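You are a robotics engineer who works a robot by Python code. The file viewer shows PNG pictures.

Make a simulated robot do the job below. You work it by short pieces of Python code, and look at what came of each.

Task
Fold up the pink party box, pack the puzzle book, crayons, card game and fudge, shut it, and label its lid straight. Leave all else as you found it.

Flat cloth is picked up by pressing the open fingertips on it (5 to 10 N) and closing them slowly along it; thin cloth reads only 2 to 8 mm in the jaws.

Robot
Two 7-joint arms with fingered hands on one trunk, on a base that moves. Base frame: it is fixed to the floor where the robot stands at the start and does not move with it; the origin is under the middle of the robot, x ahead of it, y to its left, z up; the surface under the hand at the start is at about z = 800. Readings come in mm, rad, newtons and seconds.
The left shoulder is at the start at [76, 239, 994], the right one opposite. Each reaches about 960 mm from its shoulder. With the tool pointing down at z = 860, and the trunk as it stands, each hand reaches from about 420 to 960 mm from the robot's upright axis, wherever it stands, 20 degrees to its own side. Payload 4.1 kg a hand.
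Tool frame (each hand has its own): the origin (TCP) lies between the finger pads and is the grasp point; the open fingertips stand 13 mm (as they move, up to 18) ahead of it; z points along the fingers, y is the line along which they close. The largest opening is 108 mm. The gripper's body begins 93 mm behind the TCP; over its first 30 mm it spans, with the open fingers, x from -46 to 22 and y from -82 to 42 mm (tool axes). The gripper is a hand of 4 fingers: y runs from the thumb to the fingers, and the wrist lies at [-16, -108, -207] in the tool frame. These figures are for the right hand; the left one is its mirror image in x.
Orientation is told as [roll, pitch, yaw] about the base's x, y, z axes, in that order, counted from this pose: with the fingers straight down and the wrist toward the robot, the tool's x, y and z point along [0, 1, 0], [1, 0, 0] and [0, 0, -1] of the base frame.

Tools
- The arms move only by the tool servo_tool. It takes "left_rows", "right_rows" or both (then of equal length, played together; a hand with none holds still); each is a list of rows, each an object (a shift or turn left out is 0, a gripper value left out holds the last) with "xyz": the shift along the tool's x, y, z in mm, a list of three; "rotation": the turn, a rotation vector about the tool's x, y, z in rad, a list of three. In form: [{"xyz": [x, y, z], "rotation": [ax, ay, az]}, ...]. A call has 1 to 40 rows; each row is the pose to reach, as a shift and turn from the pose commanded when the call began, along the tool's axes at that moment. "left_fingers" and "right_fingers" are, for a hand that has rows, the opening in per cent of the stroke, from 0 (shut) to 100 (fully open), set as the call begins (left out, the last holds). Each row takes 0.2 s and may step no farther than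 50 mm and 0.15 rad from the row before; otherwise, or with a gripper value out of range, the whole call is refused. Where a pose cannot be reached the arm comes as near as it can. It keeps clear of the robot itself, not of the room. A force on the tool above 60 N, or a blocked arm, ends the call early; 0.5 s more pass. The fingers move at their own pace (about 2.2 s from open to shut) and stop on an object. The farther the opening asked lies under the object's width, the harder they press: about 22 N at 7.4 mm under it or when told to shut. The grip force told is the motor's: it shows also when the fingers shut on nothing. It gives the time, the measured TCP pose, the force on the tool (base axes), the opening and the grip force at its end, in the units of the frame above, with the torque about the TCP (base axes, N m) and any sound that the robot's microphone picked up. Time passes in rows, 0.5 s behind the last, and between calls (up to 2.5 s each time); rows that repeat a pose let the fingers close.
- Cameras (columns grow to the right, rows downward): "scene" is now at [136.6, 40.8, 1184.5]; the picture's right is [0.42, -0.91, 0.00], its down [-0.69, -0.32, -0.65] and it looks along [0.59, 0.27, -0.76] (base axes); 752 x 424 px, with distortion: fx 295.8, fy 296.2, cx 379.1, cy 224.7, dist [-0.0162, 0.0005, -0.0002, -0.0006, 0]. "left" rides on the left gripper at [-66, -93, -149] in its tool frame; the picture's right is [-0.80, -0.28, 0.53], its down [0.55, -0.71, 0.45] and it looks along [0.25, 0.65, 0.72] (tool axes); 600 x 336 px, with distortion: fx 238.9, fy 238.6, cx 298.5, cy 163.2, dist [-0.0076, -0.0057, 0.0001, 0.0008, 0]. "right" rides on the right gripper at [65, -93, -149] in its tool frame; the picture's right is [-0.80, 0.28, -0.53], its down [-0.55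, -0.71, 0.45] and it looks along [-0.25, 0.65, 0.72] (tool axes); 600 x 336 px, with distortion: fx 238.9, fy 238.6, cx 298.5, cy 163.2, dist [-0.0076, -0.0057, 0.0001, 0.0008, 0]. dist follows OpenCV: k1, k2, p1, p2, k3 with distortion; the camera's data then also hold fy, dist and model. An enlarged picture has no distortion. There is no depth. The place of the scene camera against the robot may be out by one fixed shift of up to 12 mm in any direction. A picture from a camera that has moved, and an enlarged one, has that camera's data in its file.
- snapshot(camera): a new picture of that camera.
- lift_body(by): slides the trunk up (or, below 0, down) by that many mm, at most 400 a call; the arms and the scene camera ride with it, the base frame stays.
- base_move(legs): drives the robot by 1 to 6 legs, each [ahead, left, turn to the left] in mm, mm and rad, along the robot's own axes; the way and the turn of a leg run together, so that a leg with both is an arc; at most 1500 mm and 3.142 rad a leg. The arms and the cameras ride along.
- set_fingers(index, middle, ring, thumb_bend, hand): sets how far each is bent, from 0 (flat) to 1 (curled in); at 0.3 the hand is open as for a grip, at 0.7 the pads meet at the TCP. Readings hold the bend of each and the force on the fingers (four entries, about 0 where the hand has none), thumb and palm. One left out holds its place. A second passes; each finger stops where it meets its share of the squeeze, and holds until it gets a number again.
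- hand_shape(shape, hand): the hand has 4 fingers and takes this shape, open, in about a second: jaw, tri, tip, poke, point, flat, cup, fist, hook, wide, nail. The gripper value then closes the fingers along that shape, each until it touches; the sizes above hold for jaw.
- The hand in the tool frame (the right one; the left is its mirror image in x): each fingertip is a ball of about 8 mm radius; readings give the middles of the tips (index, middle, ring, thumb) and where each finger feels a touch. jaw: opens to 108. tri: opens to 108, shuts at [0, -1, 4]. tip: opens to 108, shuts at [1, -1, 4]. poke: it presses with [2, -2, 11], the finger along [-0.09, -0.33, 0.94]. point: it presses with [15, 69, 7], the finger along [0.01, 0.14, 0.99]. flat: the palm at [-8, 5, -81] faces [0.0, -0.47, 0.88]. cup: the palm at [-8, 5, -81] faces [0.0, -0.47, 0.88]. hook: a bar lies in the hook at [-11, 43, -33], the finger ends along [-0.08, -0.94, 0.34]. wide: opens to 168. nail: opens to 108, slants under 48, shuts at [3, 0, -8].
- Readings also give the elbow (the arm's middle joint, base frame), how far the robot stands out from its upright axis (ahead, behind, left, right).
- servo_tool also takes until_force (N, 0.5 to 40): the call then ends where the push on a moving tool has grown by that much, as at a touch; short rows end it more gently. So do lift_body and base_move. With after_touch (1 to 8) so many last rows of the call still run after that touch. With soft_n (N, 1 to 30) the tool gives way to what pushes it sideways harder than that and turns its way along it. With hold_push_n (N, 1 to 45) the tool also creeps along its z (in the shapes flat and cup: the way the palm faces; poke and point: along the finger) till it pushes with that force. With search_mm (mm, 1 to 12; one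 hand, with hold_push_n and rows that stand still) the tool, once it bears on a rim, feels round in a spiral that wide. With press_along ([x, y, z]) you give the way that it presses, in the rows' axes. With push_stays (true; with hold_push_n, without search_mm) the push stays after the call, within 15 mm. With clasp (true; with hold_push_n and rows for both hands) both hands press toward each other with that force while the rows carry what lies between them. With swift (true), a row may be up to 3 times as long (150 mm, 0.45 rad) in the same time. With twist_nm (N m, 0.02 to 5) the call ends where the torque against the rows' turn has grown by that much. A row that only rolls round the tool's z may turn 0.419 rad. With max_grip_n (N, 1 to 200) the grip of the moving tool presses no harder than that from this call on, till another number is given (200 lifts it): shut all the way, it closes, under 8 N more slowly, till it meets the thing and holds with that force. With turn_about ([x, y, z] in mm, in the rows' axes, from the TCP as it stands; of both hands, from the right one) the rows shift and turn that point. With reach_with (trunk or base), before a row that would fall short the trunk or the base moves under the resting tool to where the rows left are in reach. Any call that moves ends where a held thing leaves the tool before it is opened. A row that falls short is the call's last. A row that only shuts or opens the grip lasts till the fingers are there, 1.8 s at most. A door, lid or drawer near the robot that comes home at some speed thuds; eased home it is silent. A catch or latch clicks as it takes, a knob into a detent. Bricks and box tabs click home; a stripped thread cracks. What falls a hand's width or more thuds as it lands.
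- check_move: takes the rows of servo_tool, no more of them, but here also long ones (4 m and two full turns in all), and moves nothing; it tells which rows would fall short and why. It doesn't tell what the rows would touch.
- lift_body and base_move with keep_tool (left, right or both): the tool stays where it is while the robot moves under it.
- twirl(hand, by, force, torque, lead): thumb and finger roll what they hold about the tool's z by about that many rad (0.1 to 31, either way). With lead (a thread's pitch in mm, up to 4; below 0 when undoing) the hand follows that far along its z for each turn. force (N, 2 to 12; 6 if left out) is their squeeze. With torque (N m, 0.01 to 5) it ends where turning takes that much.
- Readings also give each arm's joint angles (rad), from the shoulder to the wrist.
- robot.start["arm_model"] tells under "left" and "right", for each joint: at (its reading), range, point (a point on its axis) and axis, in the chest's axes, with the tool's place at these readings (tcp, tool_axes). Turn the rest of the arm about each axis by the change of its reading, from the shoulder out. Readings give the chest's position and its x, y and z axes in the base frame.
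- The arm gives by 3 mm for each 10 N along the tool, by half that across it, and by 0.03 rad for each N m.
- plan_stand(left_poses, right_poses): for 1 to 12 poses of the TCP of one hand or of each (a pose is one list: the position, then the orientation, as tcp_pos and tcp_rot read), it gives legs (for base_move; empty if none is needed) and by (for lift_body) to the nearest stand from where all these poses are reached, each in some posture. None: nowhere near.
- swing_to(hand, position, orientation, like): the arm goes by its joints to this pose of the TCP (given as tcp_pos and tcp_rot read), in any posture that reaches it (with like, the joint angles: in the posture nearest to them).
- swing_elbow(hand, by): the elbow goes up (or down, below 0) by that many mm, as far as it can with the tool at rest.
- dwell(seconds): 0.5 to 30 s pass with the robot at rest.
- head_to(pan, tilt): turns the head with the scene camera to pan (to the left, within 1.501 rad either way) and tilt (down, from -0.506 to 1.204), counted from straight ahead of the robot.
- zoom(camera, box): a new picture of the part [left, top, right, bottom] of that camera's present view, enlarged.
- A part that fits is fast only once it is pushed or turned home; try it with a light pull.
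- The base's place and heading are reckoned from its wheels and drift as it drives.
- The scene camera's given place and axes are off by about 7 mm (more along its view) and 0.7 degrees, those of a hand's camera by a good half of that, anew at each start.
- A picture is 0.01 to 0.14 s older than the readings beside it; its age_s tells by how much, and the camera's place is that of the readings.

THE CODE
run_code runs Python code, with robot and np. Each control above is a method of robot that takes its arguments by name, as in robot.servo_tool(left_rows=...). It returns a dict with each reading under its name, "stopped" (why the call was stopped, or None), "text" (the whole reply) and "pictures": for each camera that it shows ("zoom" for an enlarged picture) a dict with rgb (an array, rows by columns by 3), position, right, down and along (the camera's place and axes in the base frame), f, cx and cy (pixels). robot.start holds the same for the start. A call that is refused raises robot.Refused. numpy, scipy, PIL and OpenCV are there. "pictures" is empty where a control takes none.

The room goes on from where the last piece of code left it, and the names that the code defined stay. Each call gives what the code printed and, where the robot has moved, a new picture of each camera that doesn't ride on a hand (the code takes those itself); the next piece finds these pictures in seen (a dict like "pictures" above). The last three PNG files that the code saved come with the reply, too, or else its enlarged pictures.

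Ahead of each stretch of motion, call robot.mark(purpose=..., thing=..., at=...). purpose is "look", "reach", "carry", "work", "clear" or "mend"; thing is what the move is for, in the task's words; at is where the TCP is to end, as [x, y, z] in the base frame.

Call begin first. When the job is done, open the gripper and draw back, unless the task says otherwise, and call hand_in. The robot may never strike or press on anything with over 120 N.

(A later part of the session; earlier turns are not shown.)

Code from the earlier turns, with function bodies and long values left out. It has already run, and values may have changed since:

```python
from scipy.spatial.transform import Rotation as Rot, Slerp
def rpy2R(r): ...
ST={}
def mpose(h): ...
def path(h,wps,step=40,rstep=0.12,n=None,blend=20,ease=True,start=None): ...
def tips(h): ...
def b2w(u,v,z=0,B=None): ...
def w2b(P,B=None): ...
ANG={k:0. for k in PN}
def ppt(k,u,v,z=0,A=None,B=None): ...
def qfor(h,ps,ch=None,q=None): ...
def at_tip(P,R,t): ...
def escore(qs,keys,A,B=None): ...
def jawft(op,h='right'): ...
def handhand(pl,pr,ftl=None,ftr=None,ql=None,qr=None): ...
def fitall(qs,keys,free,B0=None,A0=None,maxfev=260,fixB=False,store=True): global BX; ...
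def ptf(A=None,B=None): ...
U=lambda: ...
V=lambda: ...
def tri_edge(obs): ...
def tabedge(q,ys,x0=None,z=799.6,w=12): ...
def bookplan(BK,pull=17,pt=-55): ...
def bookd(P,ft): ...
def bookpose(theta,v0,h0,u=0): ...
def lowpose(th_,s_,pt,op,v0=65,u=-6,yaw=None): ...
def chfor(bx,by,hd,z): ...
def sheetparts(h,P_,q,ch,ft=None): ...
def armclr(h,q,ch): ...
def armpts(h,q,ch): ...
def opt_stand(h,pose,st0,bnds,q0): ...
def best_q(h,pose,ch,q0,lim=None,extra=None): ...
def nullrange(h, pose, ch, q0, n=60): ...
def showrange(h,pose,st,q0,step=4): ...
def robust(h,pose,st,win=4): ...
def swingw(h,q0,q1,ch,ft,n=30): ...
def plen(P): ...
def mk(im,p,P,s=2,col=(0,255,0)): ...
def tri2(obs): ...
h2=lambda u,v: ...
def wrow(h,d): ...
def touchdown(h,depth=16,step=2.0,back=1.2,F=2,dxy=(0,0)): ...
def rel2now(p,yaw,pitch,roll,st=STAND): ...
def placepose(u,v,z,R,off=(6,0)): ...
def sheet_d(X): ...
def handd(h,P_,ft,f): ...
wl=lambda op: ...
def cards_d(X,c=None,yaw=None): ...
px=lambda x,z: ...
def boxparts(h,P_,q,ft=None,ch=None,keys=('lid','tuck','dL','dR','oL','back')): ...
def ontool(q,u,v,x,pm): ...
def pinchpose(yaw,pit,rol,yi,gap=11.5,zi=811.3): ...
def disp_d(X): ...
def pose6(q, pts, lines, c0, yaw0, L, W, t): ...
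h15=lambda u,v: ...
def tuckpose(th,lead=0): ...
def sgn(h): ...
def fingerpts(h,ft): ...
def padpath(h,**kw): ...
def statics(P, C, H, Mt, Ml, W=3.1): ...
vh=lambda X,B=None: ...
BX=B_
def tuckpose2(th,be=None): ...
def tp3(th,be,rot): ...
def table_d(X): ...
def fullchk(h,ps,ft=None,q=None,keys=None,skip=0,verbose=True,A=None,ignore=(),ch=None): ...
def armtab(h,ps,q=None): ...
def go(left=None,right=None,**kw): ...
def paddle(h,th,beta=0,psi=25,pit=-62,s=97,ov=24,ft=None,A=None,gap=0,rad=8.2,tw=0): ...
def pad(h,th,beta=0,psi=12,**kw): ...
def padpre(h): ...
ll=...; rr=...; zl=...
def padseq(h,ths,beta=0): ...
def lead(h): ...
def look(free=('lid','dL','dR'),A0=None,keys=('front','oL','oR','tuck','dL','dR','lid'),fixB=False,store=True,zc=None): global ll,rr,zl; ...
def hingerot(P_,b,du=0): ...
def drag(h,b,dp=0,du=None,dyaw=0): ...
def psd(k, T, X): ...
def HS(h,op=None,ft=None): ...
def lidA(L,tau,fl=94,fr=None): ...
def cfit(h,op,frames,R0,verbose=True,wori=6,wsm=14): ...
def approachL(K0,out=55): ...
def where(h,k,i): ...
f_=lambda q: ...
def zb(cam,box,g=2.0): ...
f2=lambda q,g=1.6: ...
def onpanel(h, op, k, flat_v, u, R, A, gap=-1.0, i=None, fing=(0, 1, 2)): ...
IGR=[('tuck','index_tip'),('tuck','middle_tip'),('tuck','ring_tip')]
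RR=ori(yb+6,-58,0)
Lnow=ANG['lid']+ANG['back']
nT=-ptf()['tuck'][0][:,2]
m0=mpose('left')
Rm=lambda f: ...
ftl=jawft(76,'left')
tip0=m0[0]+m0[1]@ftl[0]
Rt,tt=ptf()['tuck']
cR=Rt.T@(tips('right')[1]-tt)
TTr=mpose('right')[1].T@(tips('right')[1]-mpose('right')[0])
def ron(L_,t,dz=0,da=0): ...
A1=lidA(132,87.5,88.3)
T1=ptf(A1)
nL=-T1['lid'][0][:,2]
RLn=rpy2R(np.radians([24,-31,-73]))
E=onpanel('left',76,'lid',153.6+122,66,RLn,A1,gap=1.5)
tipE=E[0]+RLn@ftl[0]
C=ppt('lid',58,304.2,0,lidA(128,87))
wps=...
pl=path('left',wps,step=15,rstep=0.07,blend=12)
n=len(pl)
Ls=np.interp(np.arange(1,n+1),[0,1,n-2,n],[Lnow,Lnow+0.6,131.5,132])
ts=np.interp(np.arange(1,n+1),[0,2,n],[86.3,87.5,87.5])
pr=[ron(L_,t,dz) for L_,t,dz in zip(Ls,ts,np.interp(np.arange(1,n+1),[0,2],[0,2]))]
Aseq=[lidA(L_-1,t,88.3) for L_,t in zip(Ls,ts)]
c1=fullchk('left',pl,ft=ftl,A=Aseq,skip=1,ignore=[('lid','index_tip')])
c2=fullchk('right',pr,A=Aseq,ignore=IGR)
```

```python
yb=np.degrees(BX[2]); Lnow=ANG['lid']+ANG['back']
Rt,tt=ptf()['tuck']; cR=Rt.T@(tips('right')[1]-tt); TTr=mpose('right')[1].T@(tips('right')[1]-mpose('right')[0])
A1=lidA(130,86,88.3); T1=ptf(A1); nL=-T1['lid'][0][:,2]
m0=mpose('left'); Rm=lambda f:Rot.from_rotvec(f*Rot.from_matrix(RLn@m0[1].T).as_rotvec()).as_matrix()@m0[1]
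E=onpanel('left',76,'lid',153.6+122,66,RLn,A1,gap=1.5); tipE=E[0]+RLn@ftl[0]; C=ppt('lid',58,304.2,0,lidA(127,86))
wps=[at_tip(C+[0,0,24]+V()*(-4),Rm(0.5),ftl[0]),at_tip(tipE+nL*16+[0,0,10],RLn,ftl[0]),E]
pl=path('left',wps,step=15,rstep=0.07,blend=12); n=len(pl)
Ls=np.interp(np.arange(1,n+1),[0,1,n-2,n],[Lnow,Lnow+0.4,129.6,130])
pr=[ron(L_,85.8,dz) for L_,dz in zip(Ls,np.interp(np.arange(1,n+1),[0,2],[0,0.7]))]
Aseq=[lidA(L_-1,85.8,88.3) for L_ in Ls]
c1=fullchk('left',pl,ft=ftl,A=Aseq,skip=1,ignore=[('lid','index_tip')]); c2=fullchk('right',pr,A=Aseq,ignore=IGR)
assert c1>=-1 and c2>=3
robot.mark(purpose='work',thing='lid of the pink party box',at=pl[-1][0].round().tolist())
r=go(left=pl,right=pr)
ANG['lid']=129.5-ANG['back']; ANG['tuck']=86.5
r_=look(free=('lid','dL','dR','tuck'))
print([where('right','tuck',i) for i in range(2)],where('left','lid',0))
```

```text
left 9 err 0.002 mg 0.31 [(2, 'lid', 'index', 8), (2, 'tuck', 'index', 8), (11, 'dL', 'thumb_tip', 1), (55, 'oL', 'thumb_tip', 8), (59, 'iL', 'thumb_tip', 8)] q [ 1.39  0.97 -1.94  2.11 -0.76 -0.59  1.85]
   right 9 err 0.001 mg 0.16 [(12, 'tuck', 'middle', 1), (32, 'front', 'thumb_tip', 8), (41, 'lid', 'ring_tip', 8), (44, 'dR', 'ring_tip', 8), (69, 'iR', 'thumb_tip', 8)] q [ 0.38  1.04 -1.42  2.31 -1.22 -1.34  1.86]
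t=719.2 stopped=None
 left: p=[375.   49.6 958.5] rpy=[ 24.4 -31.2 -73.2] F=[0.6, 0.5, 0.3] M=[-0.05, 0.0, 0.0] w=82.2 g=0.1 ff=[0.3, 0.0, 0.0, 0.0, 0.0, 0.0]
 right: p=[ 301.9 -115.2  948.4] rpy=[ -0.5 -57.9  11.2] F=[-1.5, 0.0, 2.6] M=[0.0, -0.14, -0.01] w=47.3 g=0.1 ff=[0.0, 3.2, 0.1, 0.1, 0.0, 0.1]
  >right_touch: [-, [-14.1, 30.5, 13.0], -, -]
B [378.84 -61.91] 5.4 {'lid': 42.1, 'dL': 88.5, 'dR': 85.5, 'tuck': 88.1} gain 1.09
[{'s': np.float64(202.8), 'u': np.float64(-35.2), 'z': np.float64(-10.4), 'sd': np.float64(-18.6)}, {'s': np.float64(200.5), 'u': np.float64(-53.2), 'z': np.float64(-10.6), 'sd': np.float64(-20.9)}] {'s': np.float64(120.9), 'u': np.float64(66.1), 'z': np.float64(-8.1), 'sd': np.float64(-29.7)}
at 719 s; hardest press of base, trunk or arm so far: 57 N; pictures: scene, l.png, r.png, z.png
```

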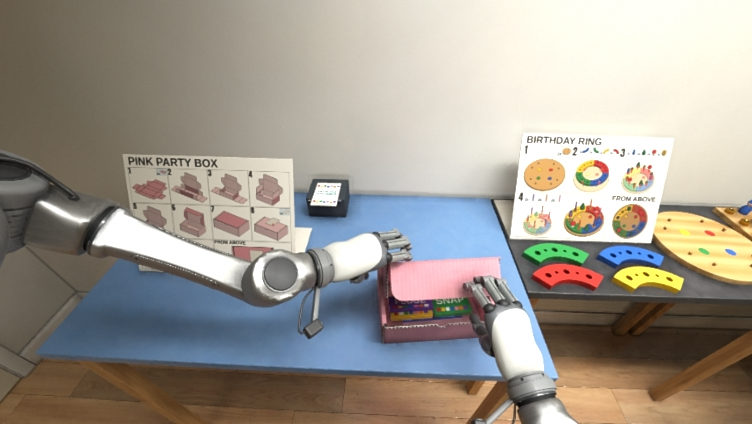

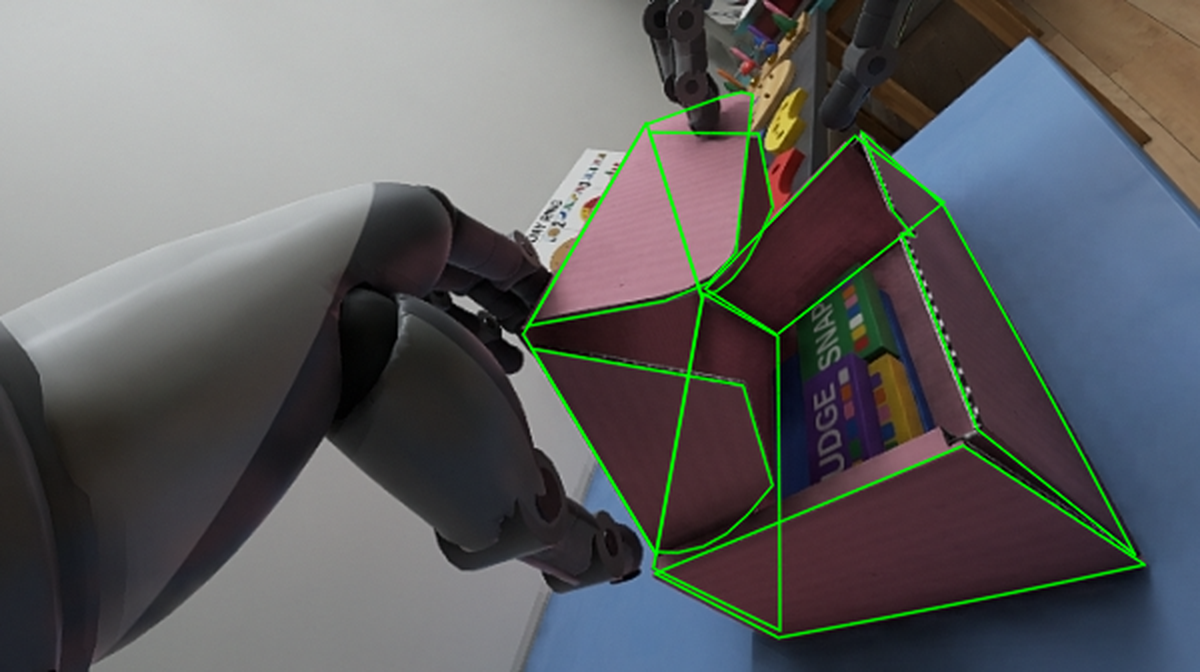

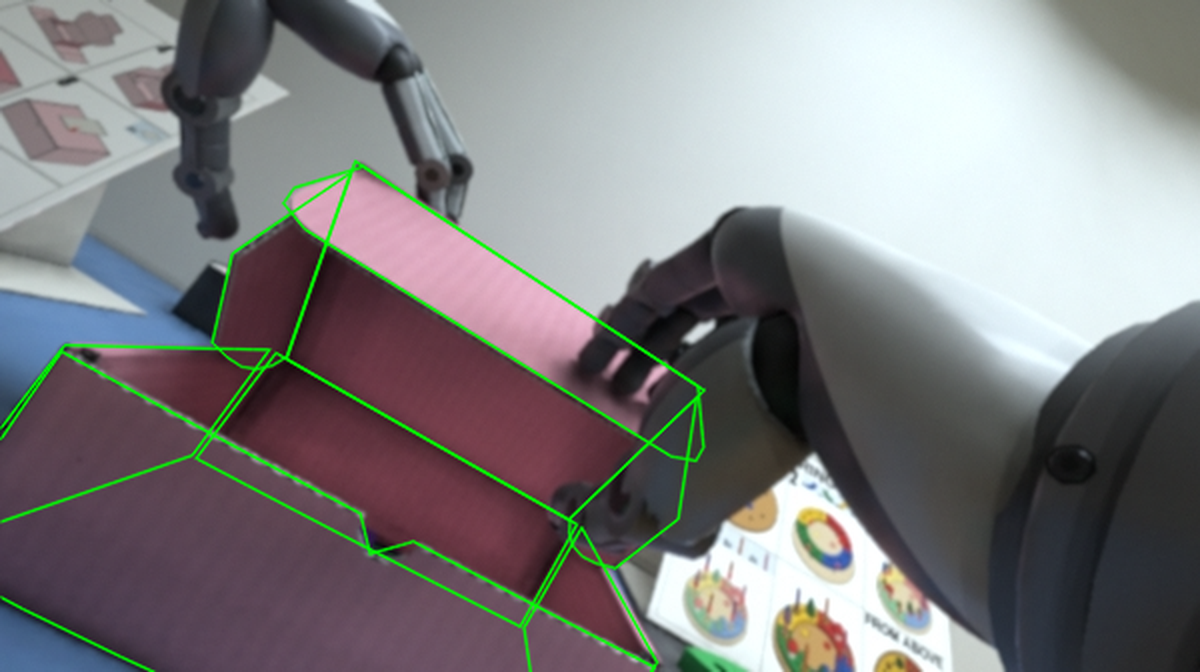

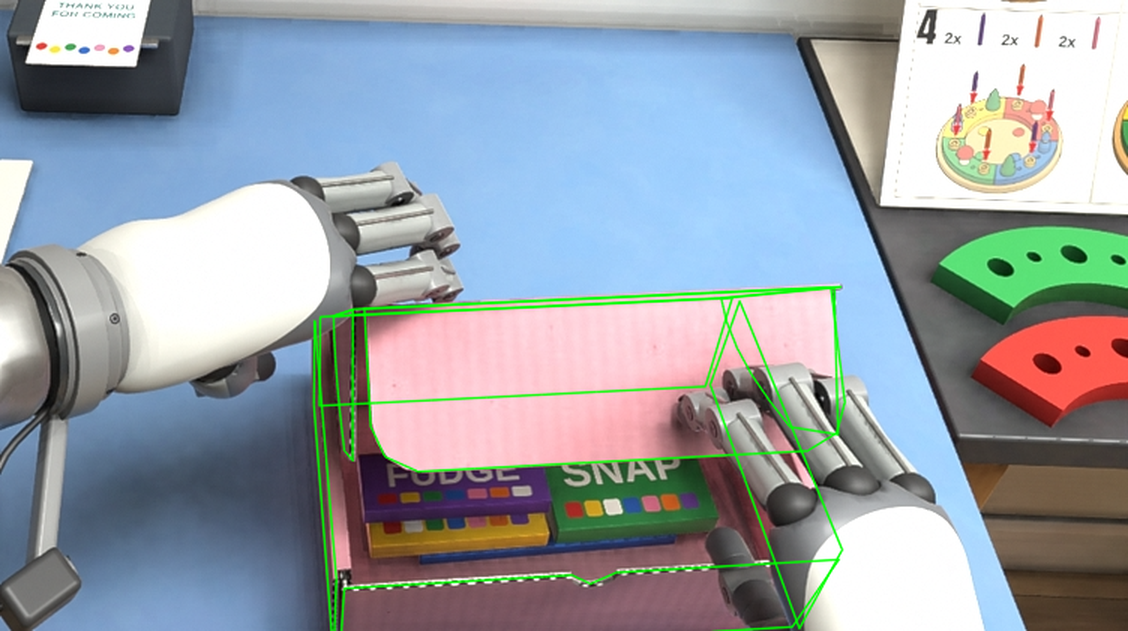

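```python
yb=np.degrees(BX[2]); Lnow=ANG['lid']+ANG['back']; tnow=87.0; ANG['tuck']=tnow; ANG['dR']=88
def setcontacts():
    global cR,TTr,cL,TTl,RR,RLn
    RR=mpose('right')[1]; RLn=mpose('left')[1]
    Rt,tt=ptf()['tuck']; cR=Rt.T@(tips('right')[1]-tt); TTr=RR.T@(tips('right')[1]-mpose('right')[0])
    Rt,tt=ptf()['lid']; cL=Rt.T@(tips('left')[0]-tt); TTl=RLn.T@(tips('left')[0]-mpose('left')[0])
def lon(L_,dz=0,ds=0,R=None):
    Rp,tp=ptf(lidA(L_,90))['lid']; return at_tip(Rp@(cL+[ds,0,dz])+tp,RLn if R is None else R,TTl)
setcontacts(); print(cR,cL)
n=10; f=np.arange(1,n+1)/n; f=f-0.15*np.sin(2*np.pi*f)/(2*np.pi)
Ls=Lnow+(147-Lnow)*f; ts=tnow+(100-tnow)*f**1.6
pl=[lon(L_,min(2,0.8*(i+1))) for i,L_ in enumerate(Ls)]; pr=[ron(L_,t,0,-3*ff) for L_,t,ff in zip(Ls,ts,f)]
Aseq=[lidA(L_,t,88.3) for L_,t in zip(Ls,ts)]
c1=fullchk('left',pl,A=Aseq,ignore=[('lid','index'),('tuck','index')]); c2=fullchk('right',pr,A=Aseq,ignore=IGR)
print([np.round(w2b(ppt('tuck',0,375,0,A))[1:]).tolist() for A in Aseq])
assert c1>=5 and c2>=3
robot.mark(purpose='work',thing='lid and tuck flap of the pink party box',at=pl[-1][0].round().tolist())
r=go(left=pl,right=pr)
ANG['lid']=146.5-ANG['back']; ANG['tuck']=99
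r_=look(free=('lid','dL','tuck'),zc=b2w(0,0,90))
print([where('right','tuck',i) for i in range(2)],where('left','lid',0),w2b(ppt('tuck',0,375)))
```

```text
[354.33 -53.22  -9.62] [274.51  66.1   -8.06]
   left 10 err 0.001 mg 0.35 [(9, 'lid', 'middle_tip', 9), (14, 'tuck', 'middle', 0), (20, 'dL', 'middle', 0), (33, 'oL', 'thumb_tip', 9), (38, 'iL', 'thumb_tip', 9)] q [ 1.31  0.93 -1.97  2.13 -0.81 -0.69  1.81]
   right 10 err 0.001 mg 0.19 [(13, 'tuck', 'index', 9), (15, 'front', 'thumb_tip', 6), (31, 'lid', 'ring', 9), (37, 'dR', 'ring_tip', 9), (53, 'iR', 'ring_tip', 9)] q [ 0.33  1.01 -1.46  2.17 -1.33 -1.33  1.97]
[[-73.0, 146.0], [-75.0, 141.0], [-76.0, 135.0], [-77.0, 129.0], [-77.0, 122.0], [-77.0, 115.0], [-77.0, 109.0], [-76.0, 103.0], [-75.0, 97.0], [-73.0, 92.0]]
t=721.7 stopped=None
 left: p=[346.8  46.4 932.5] rpy=[ 24.2 -31.2 -73.1] F=[0.8, -0.5, 0.5] M=[-0.03, 0.02, 0.02] w=84.3 g=0.1 ff=[0.9, 0.1, 0.1, 0.1, 0.1, 0.0]
 right: p=[ 290.5 -114.4  894. ] rpy=[ -0.2 -57.8  11.1] F=[-2.5, -1.1, 1.5] M=[0.08, -0.09, 0.01] w=47.0 g=0.1 ff=[2.3, 0.3, 0.0, 0.0, 0.1, 0.1]
  >left_touch: [[-13.5, 45.7, 8.0], -, -, -]
  >right_touch: [[13.3, 33.3, 13.0], -, -, -]
B [380.9  -63.75] 6.94 {'lid': 60.5, 'dL': 85.8, 'tuck': 93.1} gain 1.162
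[{'s': np.float64(201.2), 'u': np.float64(-28.2), 'z': np.float64(-4.7), 'sd': np.float64(-20.2)}, {'s': np.float64(201.4), 'u': np.float64(-47.9), 'z': np.float64(-4.8), 'sd': np.float64(-20.0)}] {'s': np.float64(121.7), 'u': np.float64(67.2), 'z': np.float64(-8.8), 'sd': np.float64(-28.9)} [  0.   -80.95  94.74]
at 722 s; hardest press of base, trunk or arm so far: 57 N; pictures: scene, l.png, r.png, z.png
```

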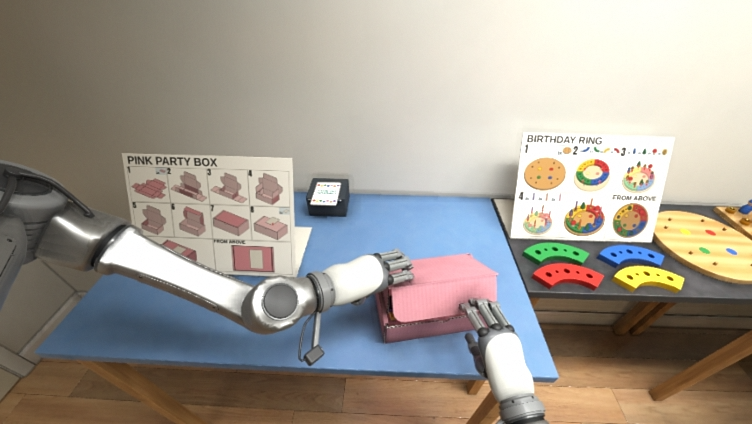

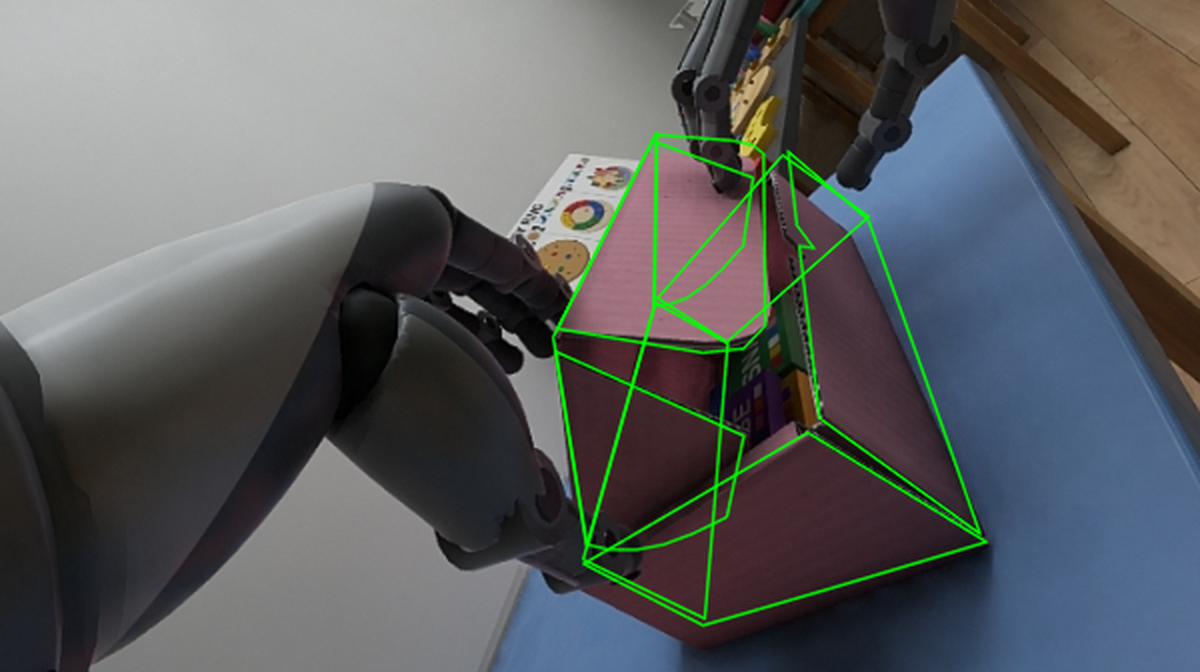

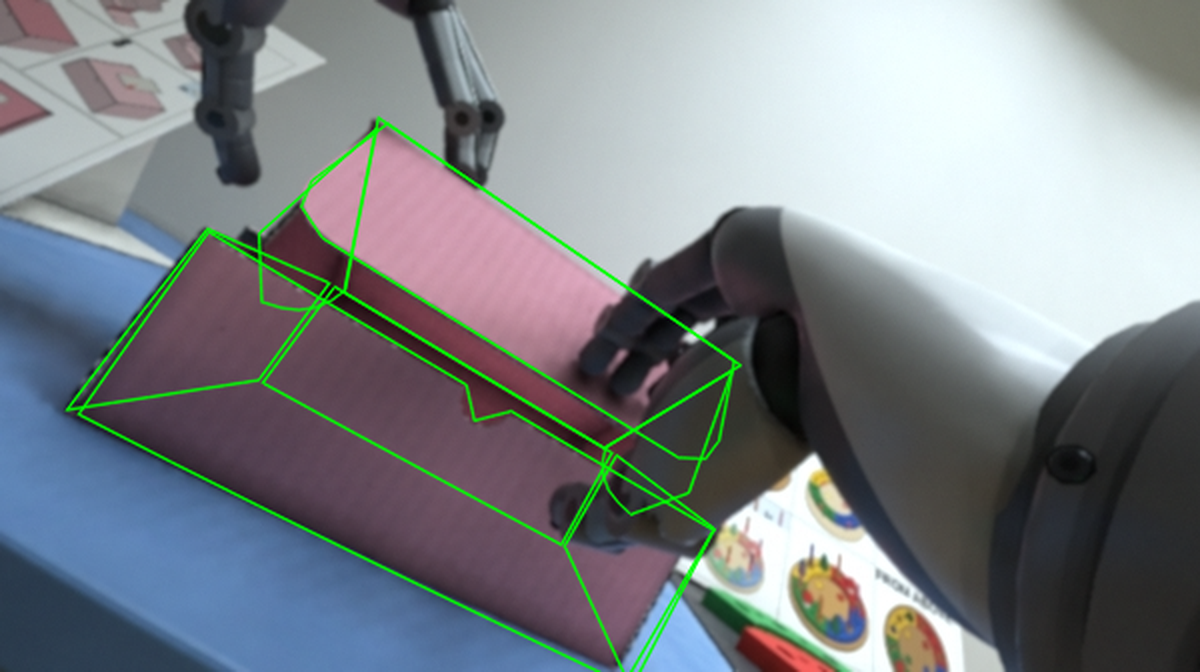

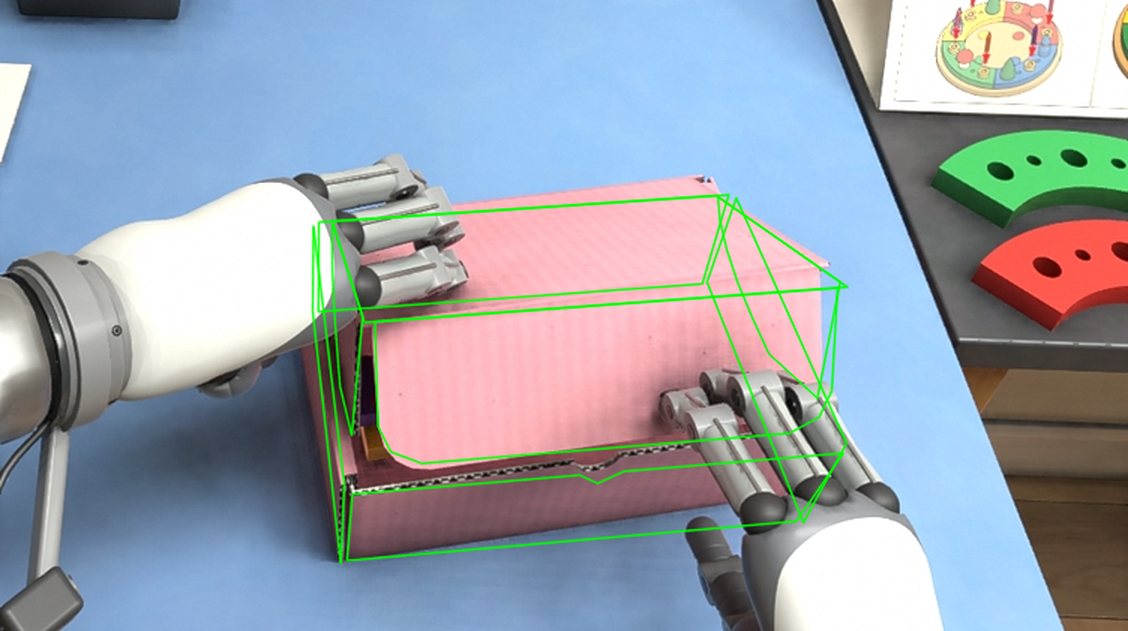

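```python
best=[]
for dx,dy,yw,t in[(8,0,11,92),(10,3,11,92),(6,3,10,90),(12,5,12,94),(9,-3,10,92)]:
    B0=np.array([378.8+dx,-62+dy,np.radians(yw)])
    B_,A_=fitall([zl,ll,rr],['front','oL','oR','tuck','dL','lid'],['lid','tuck'],B0=B0,A0={'lid':59.5,'tuck':t},store=False,maxfev=500)
    best.append((escore([zl,ll,rr],['front','oL','oR','tuck','dL','lid'],A_,B_),B_,A_))
best.sort(key=lambda x:-x[0]); print([round(b[0]) for b in best]); BX=best[0][1]; ANG.update(best[0][2]); ANG['dL']=88.5
r_=look(free=('lid','tuck'),zc=b2w(0,0,90),keys=('front','oL','oR','tuck','dL','lid'))
print([where('right','tuck',i) for i in range(2)],where('left','lid',0),w2b(ppt('tuck',0,375)))
```

```text
B [387.38 -57.74] 10.58 {'lid': 61.5, 'tuck': 88.5} gain 1.463
B [387.17 -58.42] 10.93 {'lid': 61.4, 'tuck': 89.2} gain 1.296
B [387.61 -58.27] 10.24 {'lid': 61.5, 'tuck': 88.0} gain 1.28
B [386.8  -58.09] 10.98 {'lid': 61.4, 'tuck': 89.3} gain 1.381
B [389.34 -59.83] 10.0 {'lid': 61.9, 'tuck': 86.9} gain 1.484
[267220, 265855, 259667, 258718, 249491]
B [387.24 -58.  ] 10.54 {'lid': 61.5, 'tuck': 88.6} gain 1.006
[{'s': np.float64(203.6), 'u': np.float64(-28.0), 'z': np.float64(-9.1), 'sd': np.float64(-17.8)}, {'s': np.float64(204.5), 'u': np.float64(-47.6), 'z': np.float64(-10.2), 'sd': np.float64(-16.9)}] {'s': np.float64(124.1), 'u': np.float64(63.7), 'z': np.float64(-9.3), 'sd': np.float64(-26.5)} [ -0.   -86.03  94.74]
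at 722 s; hardest press of base, trunk or arm so far: 57 N; pictures: l.png, r.png, z.png
```

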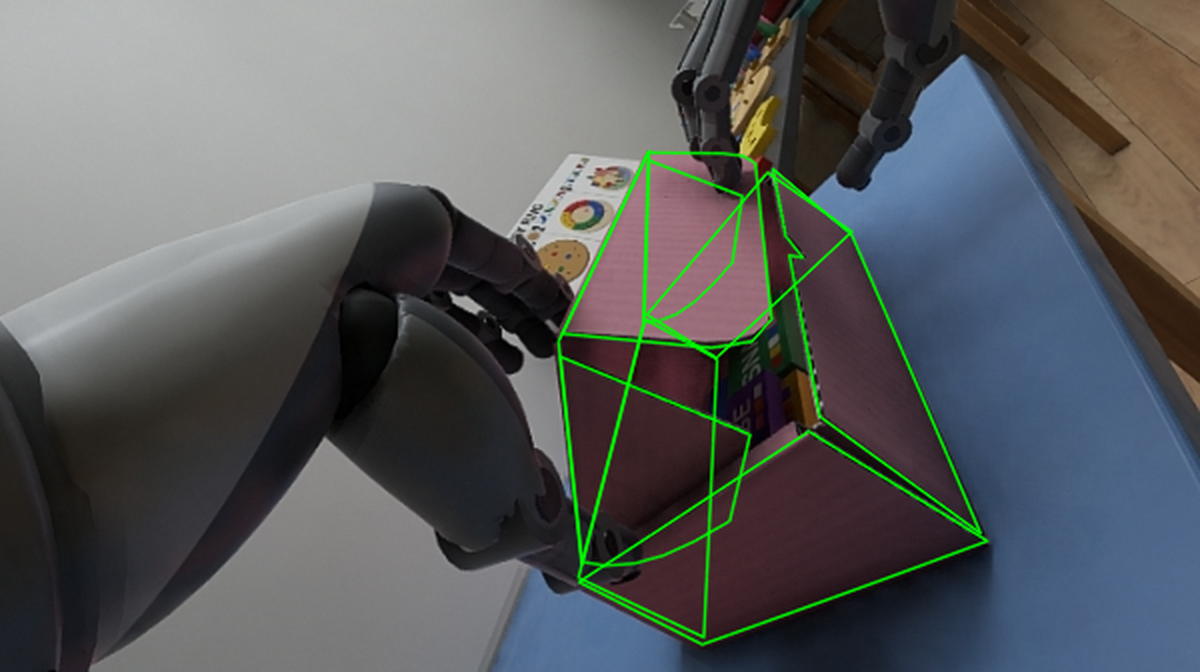

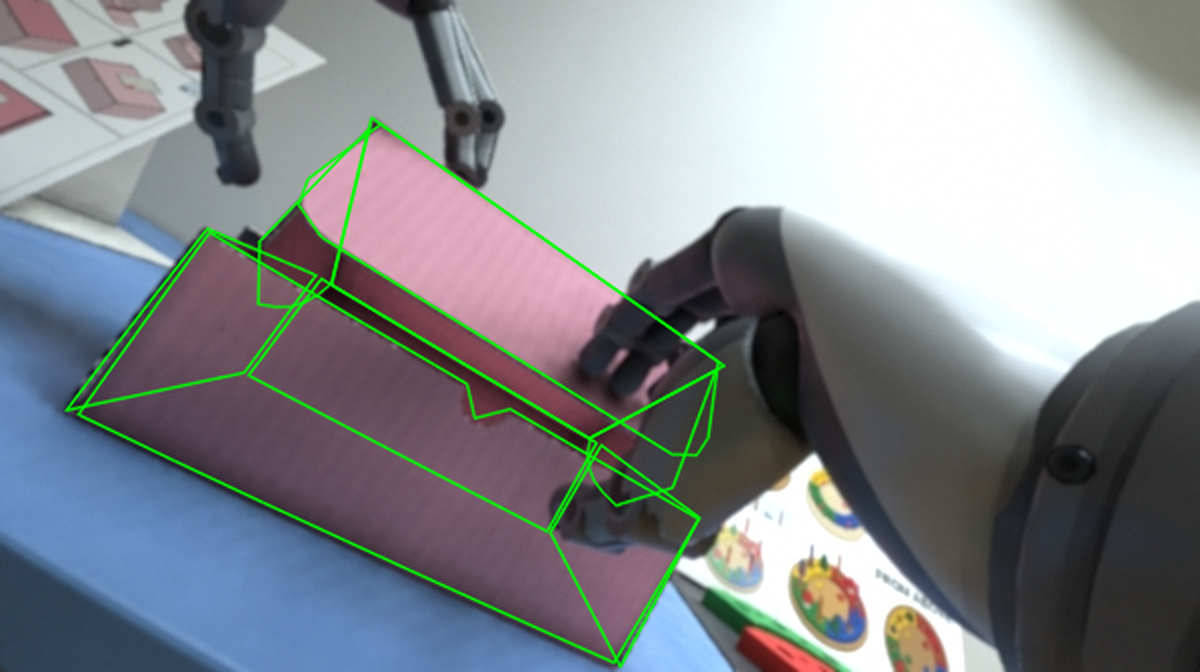

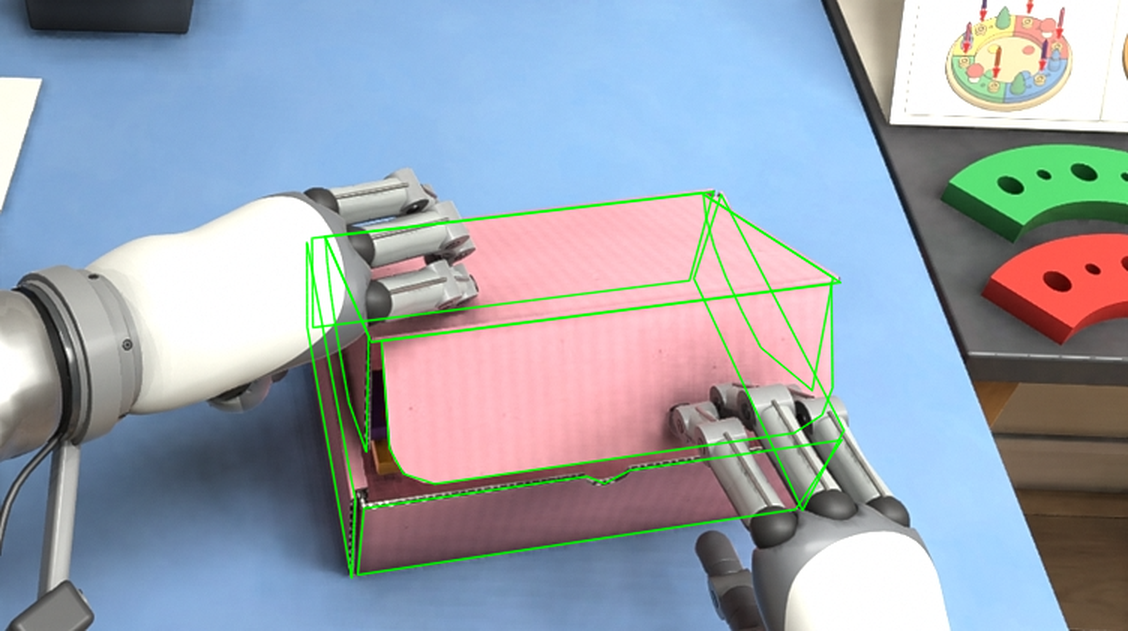

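```python
yb=np.degrees(BX[2]); Lnow=ANG['lid']+ANG['back']; tnow=ANG['tuck']; A0_=lidA(Lnow,tnow,88.5)
nL=-ptf()['lid'][0][:,2]; m0=mpose('left'); LF=14; ftc=jawft(LF,'left')
for rpy_ in[(24,-31,-73),(24,-36,-68),(20,-40,-62),(15,-42,-55)]:
    Rn=rpy2R(np.radians(rpy_)); E=onpanel('left',LF,'lid',153.6+58,-14,Rn,A0_,gap=-1,i=3,fing=(3,))
    Rm=lambda f:Rot.from_rotvec(f*Rot.from_matrix(Rn@m0[1].T).as_rotvec()).as_matrix()@m0[1]
    wps=[(m0[0]+nL*22+[0,0,14],Rm(0.1)),(b2w(75,25,170),Rm(0.45)),(E[0]+nL*30,Rn),E]
    pl=path('left',wps,step=20,rstep=0.08,blend=18); n=len(pl); print(rpy_,n,E[0].round())
    for k in(-2,1): fullchk('left',pl,ft=[jawft(max(LF,76-9*max(0,i+k)),'left') for i in range(n)],A=A0_,skip=1,ignore=[('lid','thumb_tip')])
    print('   ',handhand(E,mpose('right'),ftc,None), 'tip gaps',(-psd('lid',ptf(),E[0]+ftc@Rn.T)[1][:,2]-9.5).round(1))
    E2=onpanel('left',LF,'lid',153.6+58,-14,Rn,lidA(180,88,88.5),gap=-1,i=3,fing=(3,)); fullchk('left',[E,E2],ft=ftc,A=[A0_,lidA(180,88,88.5)],ignore=[('lid','thumb_tip')],q=qfor('left',pl)[-1][0])
```

```text
(24, -31, -73) 13 [427. -78. 927.]
   left 13 err 0.0 mg 0.32 [(7, 'lid', 'index_tip', 12), (18, 'dL', 'thumb_tip', 3), (29, 'tuck', 'wrist', 12), (49, 'back', 'thumb_tip', 12), (51, 'oL', 'thumb_tip', 1)] q [ 1.42  0.6  -1.91  1.8  -0.59 -0.63  1.84]
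   left 13 err 0.0 mg 0.32 [(7, 'lid', 'index_tip', 12), (16, 'dL', 'thumb_tip', 2), (27, 'tuck', 'index_tip', 1), (49, 'back', 'thumb_tip', 12), (51, 'oL', 'thumb_tip', 1)] q [ 1.42  0.6  -1.91  1.8  -0.59 -0.63  1.84]
    (87.2, 'palm', 'index') tip gaps [ 7.1 21.6 37.  -1. ]
   left 2 err 0.0 mg 0.62 [(7, 'lid', 'index_tip', 0), (29, 'tuck', 'wrist', 0), (33, 'dL', 'wrist', 0), (39, 'back', 'ring_tip', 1), (54, 'front', 'cam', 1)] q [ 1.37  0.56 -1.92  1.78 -0.63 -0.66  1.84]
(24, -36, -68) 13 [428. -76. 928.]
   left 13 err 0.0 mg 0.32 [(5, 'lid', 'thumb', 12), (16, 'tuck', 'wrist', 12), (17, 'dL', 'thumb_tip', 3), (49, 'back', 'thumb_tip', 12), (51, 'oL', 'thumb_tip', 1)] q [ 1.36  0.58 -1.88  1.82 -0.62 -0.76  1.85]
   left 13 err 0.0 mg 0.32 [(5, 'lid', 'thumb', 12), (16, 'dL', 'thumb_tip', 2), (16, 'tuck', 'wrist', 12), (49, 'back', 'thumb_tip', 12), (51, 'oL', 'thumb_tip', 1)] q [ 1.36  0.58 -1.88  1.82 -0.62 -0.76  1.85]
    (85.0, 'palm', 'index') tip gaps [10.5 24.4 38.9 -1. ]
   left 2 err 0.0 mg 0.64 [(5, 'lid', 'thumb', 0), (16, 'tuck', 'wrist', 0), (20, 'dL', 'wrist', 0), (39, 'back', 'ring_tip', 1), (47, 'oL', 'fore', 1)] q [ 1.3   0.55 -1.9   1.79 -0.67 -0.79  1.86]
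(20, -40, -62) 13 [429. -75. 929.]
   left 13 err 0.0 mg 0.32 [(4, 'lid', 'thumb', 12), (9, 'tuck', 'wrist', 12), (13, 'dL', 'wrist', 12), (49, 'back', 'thumb_tip', 12), (50, 'oL', 'thumb_tip', 1)] q [ 1.3   0.58 -1.85  1.82 -0.65 -0.82  1.9 ]
   left 13 err 0.0 mg 0.32 [(4, 'lid', 'thumb', 12), (9, 'tuck', 'wrist', 12), (13, 'dL', 'wrist', 12), (49, 'back', 'thumb_tip', 12), (51, 'oL', 'thumb_tip', 1)] q [ 1.3   0.58 -1.85  1.82 -0.65 -0.82  1.9 ]
    (82.9, 'cam', 'index') tip gaps [13.8 26.4 39.6 -1. ]
   left 2 err 0.0 mg 0.67 [(4, 'lid', 'thumb', 0), (9, 'tuck', 'wrist', 0), (13, 'dL', 'wrist', 0), (38, 'back', 'ring_tip', 1), (40, 'oL', 'fore', 1)] q [ 1.25  0.55 -1.86  1.79 -0.7  -0.85  1.91]
(15, -42, -55) 13 [430. -74. 929.]
   left 13 err 0.002 mg 0.32 [(4, 'lid', 'thumb', 12), (6, 'tuck', 'wrist', 12), (11, 'dL', 'wrist', 12), (49, 'back', 'thumb_tip', 12), (50, 'oL', 'thumb_tip', 1)] q [ 1.27  0.57 -1.83  1.82 -0.63 -0.89  1.94]
   left 13 err 0.002 mg 0.32 [(4, 'lid', 'thumb', 12), (6, 'tuck', 'wrist', 12), (11, 'dL', 'wrist', 12), (49, 'back', 'thumb_tip', 12), (51, 'oL', 'thumb_tip', 1)] q [ 1.27  0.57 -1.83  1.82 -0.63 -0.89  1.94]
    (75.3, 'cam', 'index') tip gaps [16.4 27.7 39.6 -1. ]
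   left 2 err 0.0 mg 0.66 [(4, 'lid', 'thumb', 0), (6, 'tuck', 'wrist', 0), (11, 'dL', 'wrist', 0), (34, 'oL', 'fore', 1), (36, 'back', 'ring_tip', 1)] q [ 1.22  0.54 -1.84  1.79 -0.68 -0.91  1.95]
at 722 s; hardest press of base, trunk or arm so far: 57 N; pictures: none, as the robot has not moved
```

```python
Rn=rpy2R(np.radians((24,-31,-73))); E=onpanel('left',LF,'lid',153.6+58,-16,Rn,A0_,gap=-1.5,i=3,fing=(3,))
wps=[(m0[0]+nL*22+[0,0,12],Rn),(b2w(75,22,166),Rn),(E[0]+nL*26+U()*6,Rn),(E[0]+nL*5,Rn)]
pl=path('left',wps,step=24,rstep=0.08,blend=20)+[(E[0]+nL*2,Rn),E]; n=len(pl)
c1=min(fullchk('left',pl,ft=[jawft(max(LF,76-9*max(0,i+k)),'left') for i in range(n)],A=A0_,skip=1,ignore=[('lid','thumb')]) for k in(-2,1))
assert c1>=5
robot.mark(purpose='reach',thing='lid of the pink party box, to hold it near the hinge',at=E[0].round().tolist())
r=go(left=pl,lf=LF)
print(ST['right_contact_force'],ST['right_finger forces'],ST['left_fingertips'])
r_=look(free=('lid','tuck'),zc=b2w(0,0,90),keys=('front','oL','oR','tuck','dL','lid'))
print([where('right','tuck',i) for i in range(2)],where('left','lid',3),w2b(ppt('tuck',0,375)))
```

```text
left 12 err 0.0 mg 0.33 [(6, 'lid', 'index_tip', 11), (15, 'dL', 'thumb_tip', 3), (29, 'tuck', 'wrist', 11), (49, 'back', 'thumb_tip', 11), (53, 'oL', 'thumb_tip', 1)] q [ 1.42  0.59 -1.9   1.8  -0.59 -0.63  1.84]
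   left 12 err 0.0 mg 0.33 [(6, 'lid', 'index_tip', 11), (13, 'dL', 'thumb_tip', 2), (29, 'tuck', 'wrist', 11), (49, 'back', 'thumb_tip', 11), (54, 'oL', 'thumb_tip', 1)] q [ 1.42  0.59 -1.9   1.8  -0.59 -0.63  1.84]
t=724.6 stopped=None
 left: p=[429.4 -79.5 927.4] rpy=[ 24.6 -30.7 -73.3] F=[2.7, 1.8, 4.0] M=[0.04, -0.03, 0.0] w=17.9 g=0.0 ff=[0.1, 0.0, 0.0, 0.0, 4.3, 0.1]
  >left_touch: [-, -, -, [-4.6, -18.7, 13.2]]
  >right_touch: [-, [-6.8, 28.7, 12.3], -, -]
[-0.6, 0.3, 0.4] [0.0, 1.4, 0.0, 0.0, 0.0, 0.1] [[-8.5, 15.3, 4.1], [9.9, 15.2, 3.8], [26.9, 15.5, 0.0], [0.0, -15.3, 1.9]]
B [387.81 -58.17] 10.76 {'lid': 61.0, 'tuck': 88.3} gain 1.062
[{'s': np.float64(205.4), 'u': np.float64(-27.7), 'z': np.float64(-9.4), 'sd': np.float64(-16.0)}, {'s': np.float64(206.0), 'u': np.float64(-47.0), 'z': np.float64(-9.7), 'sd': np.float64(-15.4)}] {'s': np.float64(58.5), 'u': np.float64(-16.4), 'z': np.float64(-9.8), 'sd': np.float64(-58.5)} [ -0.   -86.25  96.2 ]
at 725 s; hardest press of base, trunk or arm so far: 57 N; pictures: scene, l.png, r.png, z.png
```

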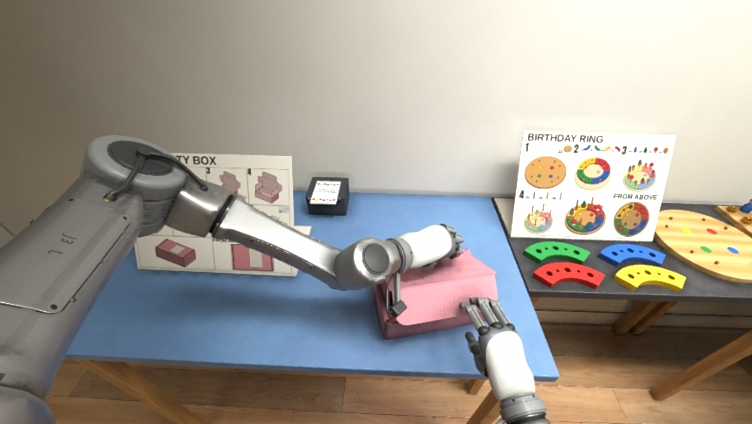

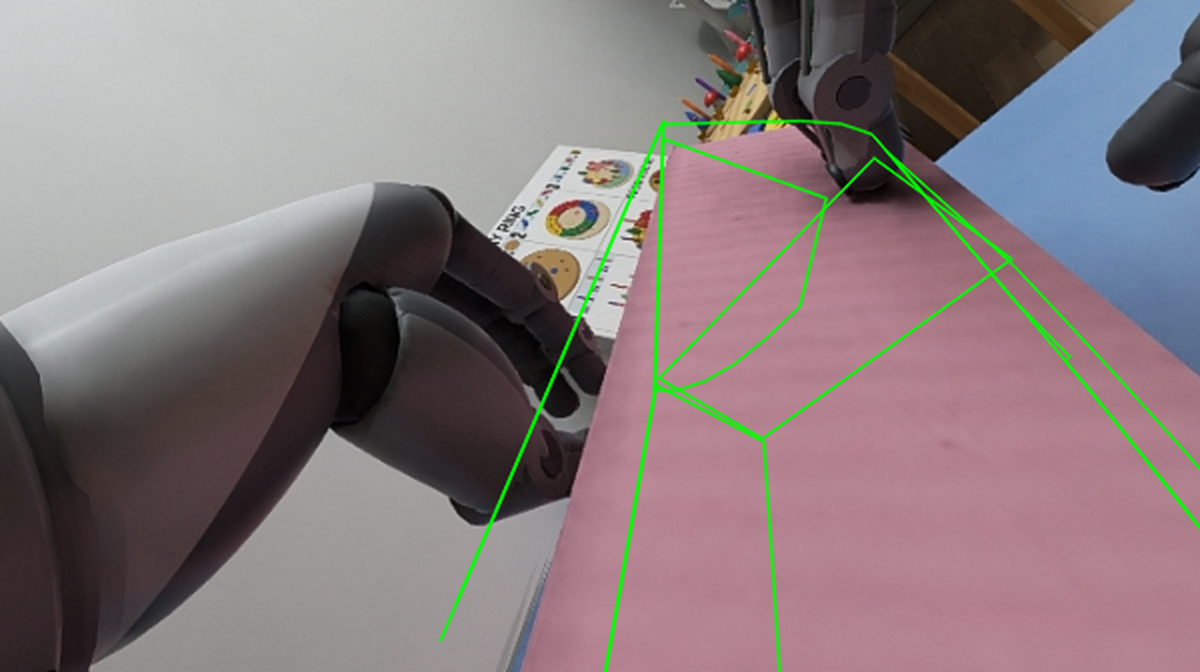

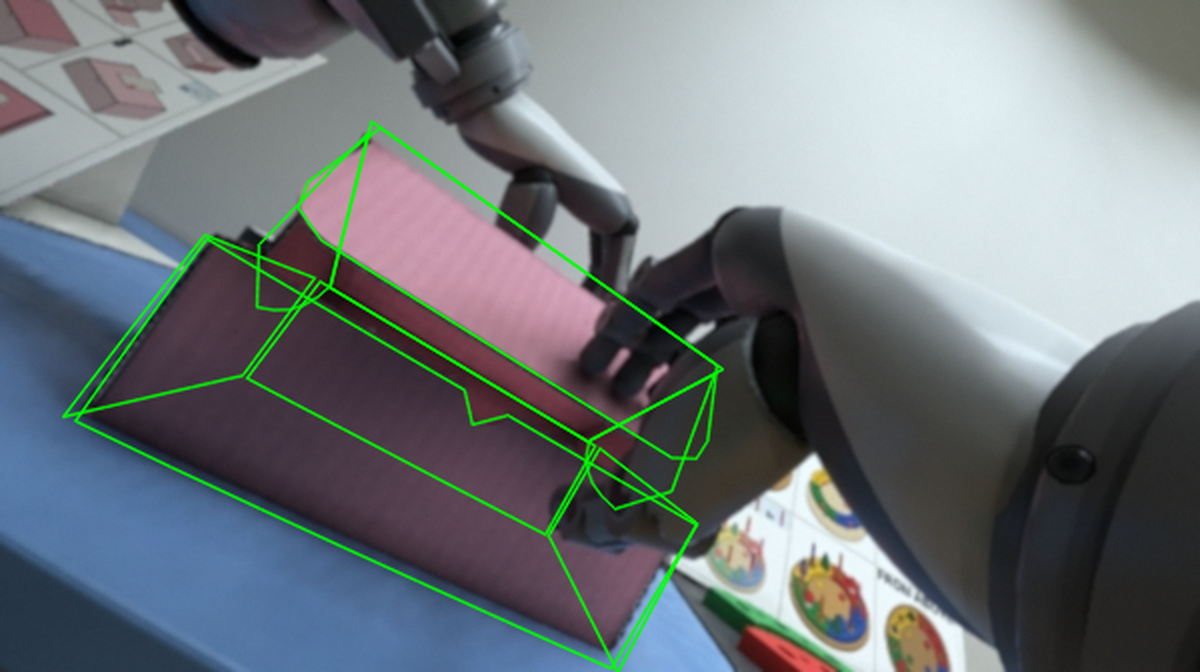

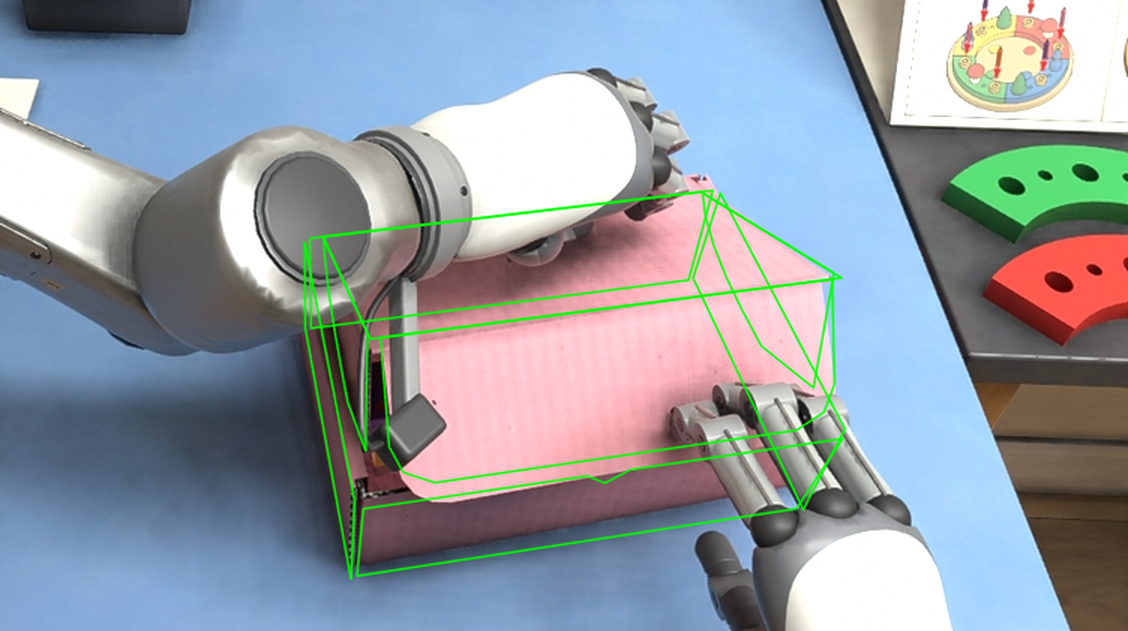

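```python
KEYS=['front','oL','oR','tuck','dL','lid']
def multi(starts,free=('lid','tuck'),qs=None,keys=KEYS):
    global BX
    qs=qs or [zl,ll,rr]; best=[]; Bc=np.array(BX)
    for dx,dy,dyaw,A0 in starts:
        B_,A_=fitall(qs,keys,list(free),B0=Bc+[dx,dy,np.radians(dyaw)],A0=A0,store=False,maxfev=500)
        best.append((escore(qs,keys,A_,B_),B_,A_))
    best.sort(key=lambda x:-x[0]); print([round(b[0]) for b in best]); BX=best[0][1]; ANG.update({k:float(v) for k,v in best[0][2].items()})
multi([(8,1,1,{'lid':66,'tuck':75}),(11,2,2,{'lid':67,'tuck':72}),(6,1,0,{'lid':65,'tuck':78}),(13,2,1,{'lid':68,'tuck':70}),(9,1,2,{'lid':65,'tuck':74})])
r_=look(free=('lid','tuck'),zc=b2w(0,0,90),keys=KEYS)
print([where('right','tuck',i) for i in range(2)],where('left','lid',3),w2b(ppt('tuck',0,375)))
```

```text
B [395.81 -55.2 ] 12.65 {'lid': 64.4, 'tuck': 74.1} gain 1.256
B [398.63 -54.24] 12.97 {'lid': 65.4, 'tuck': 70.7} gain 1.295
B [394.68 -57.41] 11.32 {'lid': 64.1, 'tuck': 75.9} gain 1.148
B [398.07 -54.9 ] 12.79 {'lid': 65.2, 'tuck': 69.7} gain 1.382
B [396.07 -55.44] 12.41 {'lid': 65.2, 'tuck': 74.0} gain 1.152
[177615, 177510, 171264, 170886, 170765]
B [395.62 -55.27] 12.61 {'lid': 64.3, 'tuck': 74.4} gain 1.003
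[{'s': np.float64(204.1), 'u': np.float64(-26.1), 'z': np.float64(-7.8), 'sd': np.float64(-17.3)}, {'s': np.float64(205.2), 'u': np.float64(-45.3), 'z': np.float64(-8.4), 'sd': np.float64(-16.2)}] {'s': np.float64(65.5), 'u': np.float64(-18.7), 'z': np.float64(-8.9), 'sd': np.float64(-65.5)} [   0.   -100.79   97.  ]
at 725 s; hardest press of base, trunk or arm so far: 57 N; pictures: l.png, r.png, z.png
```

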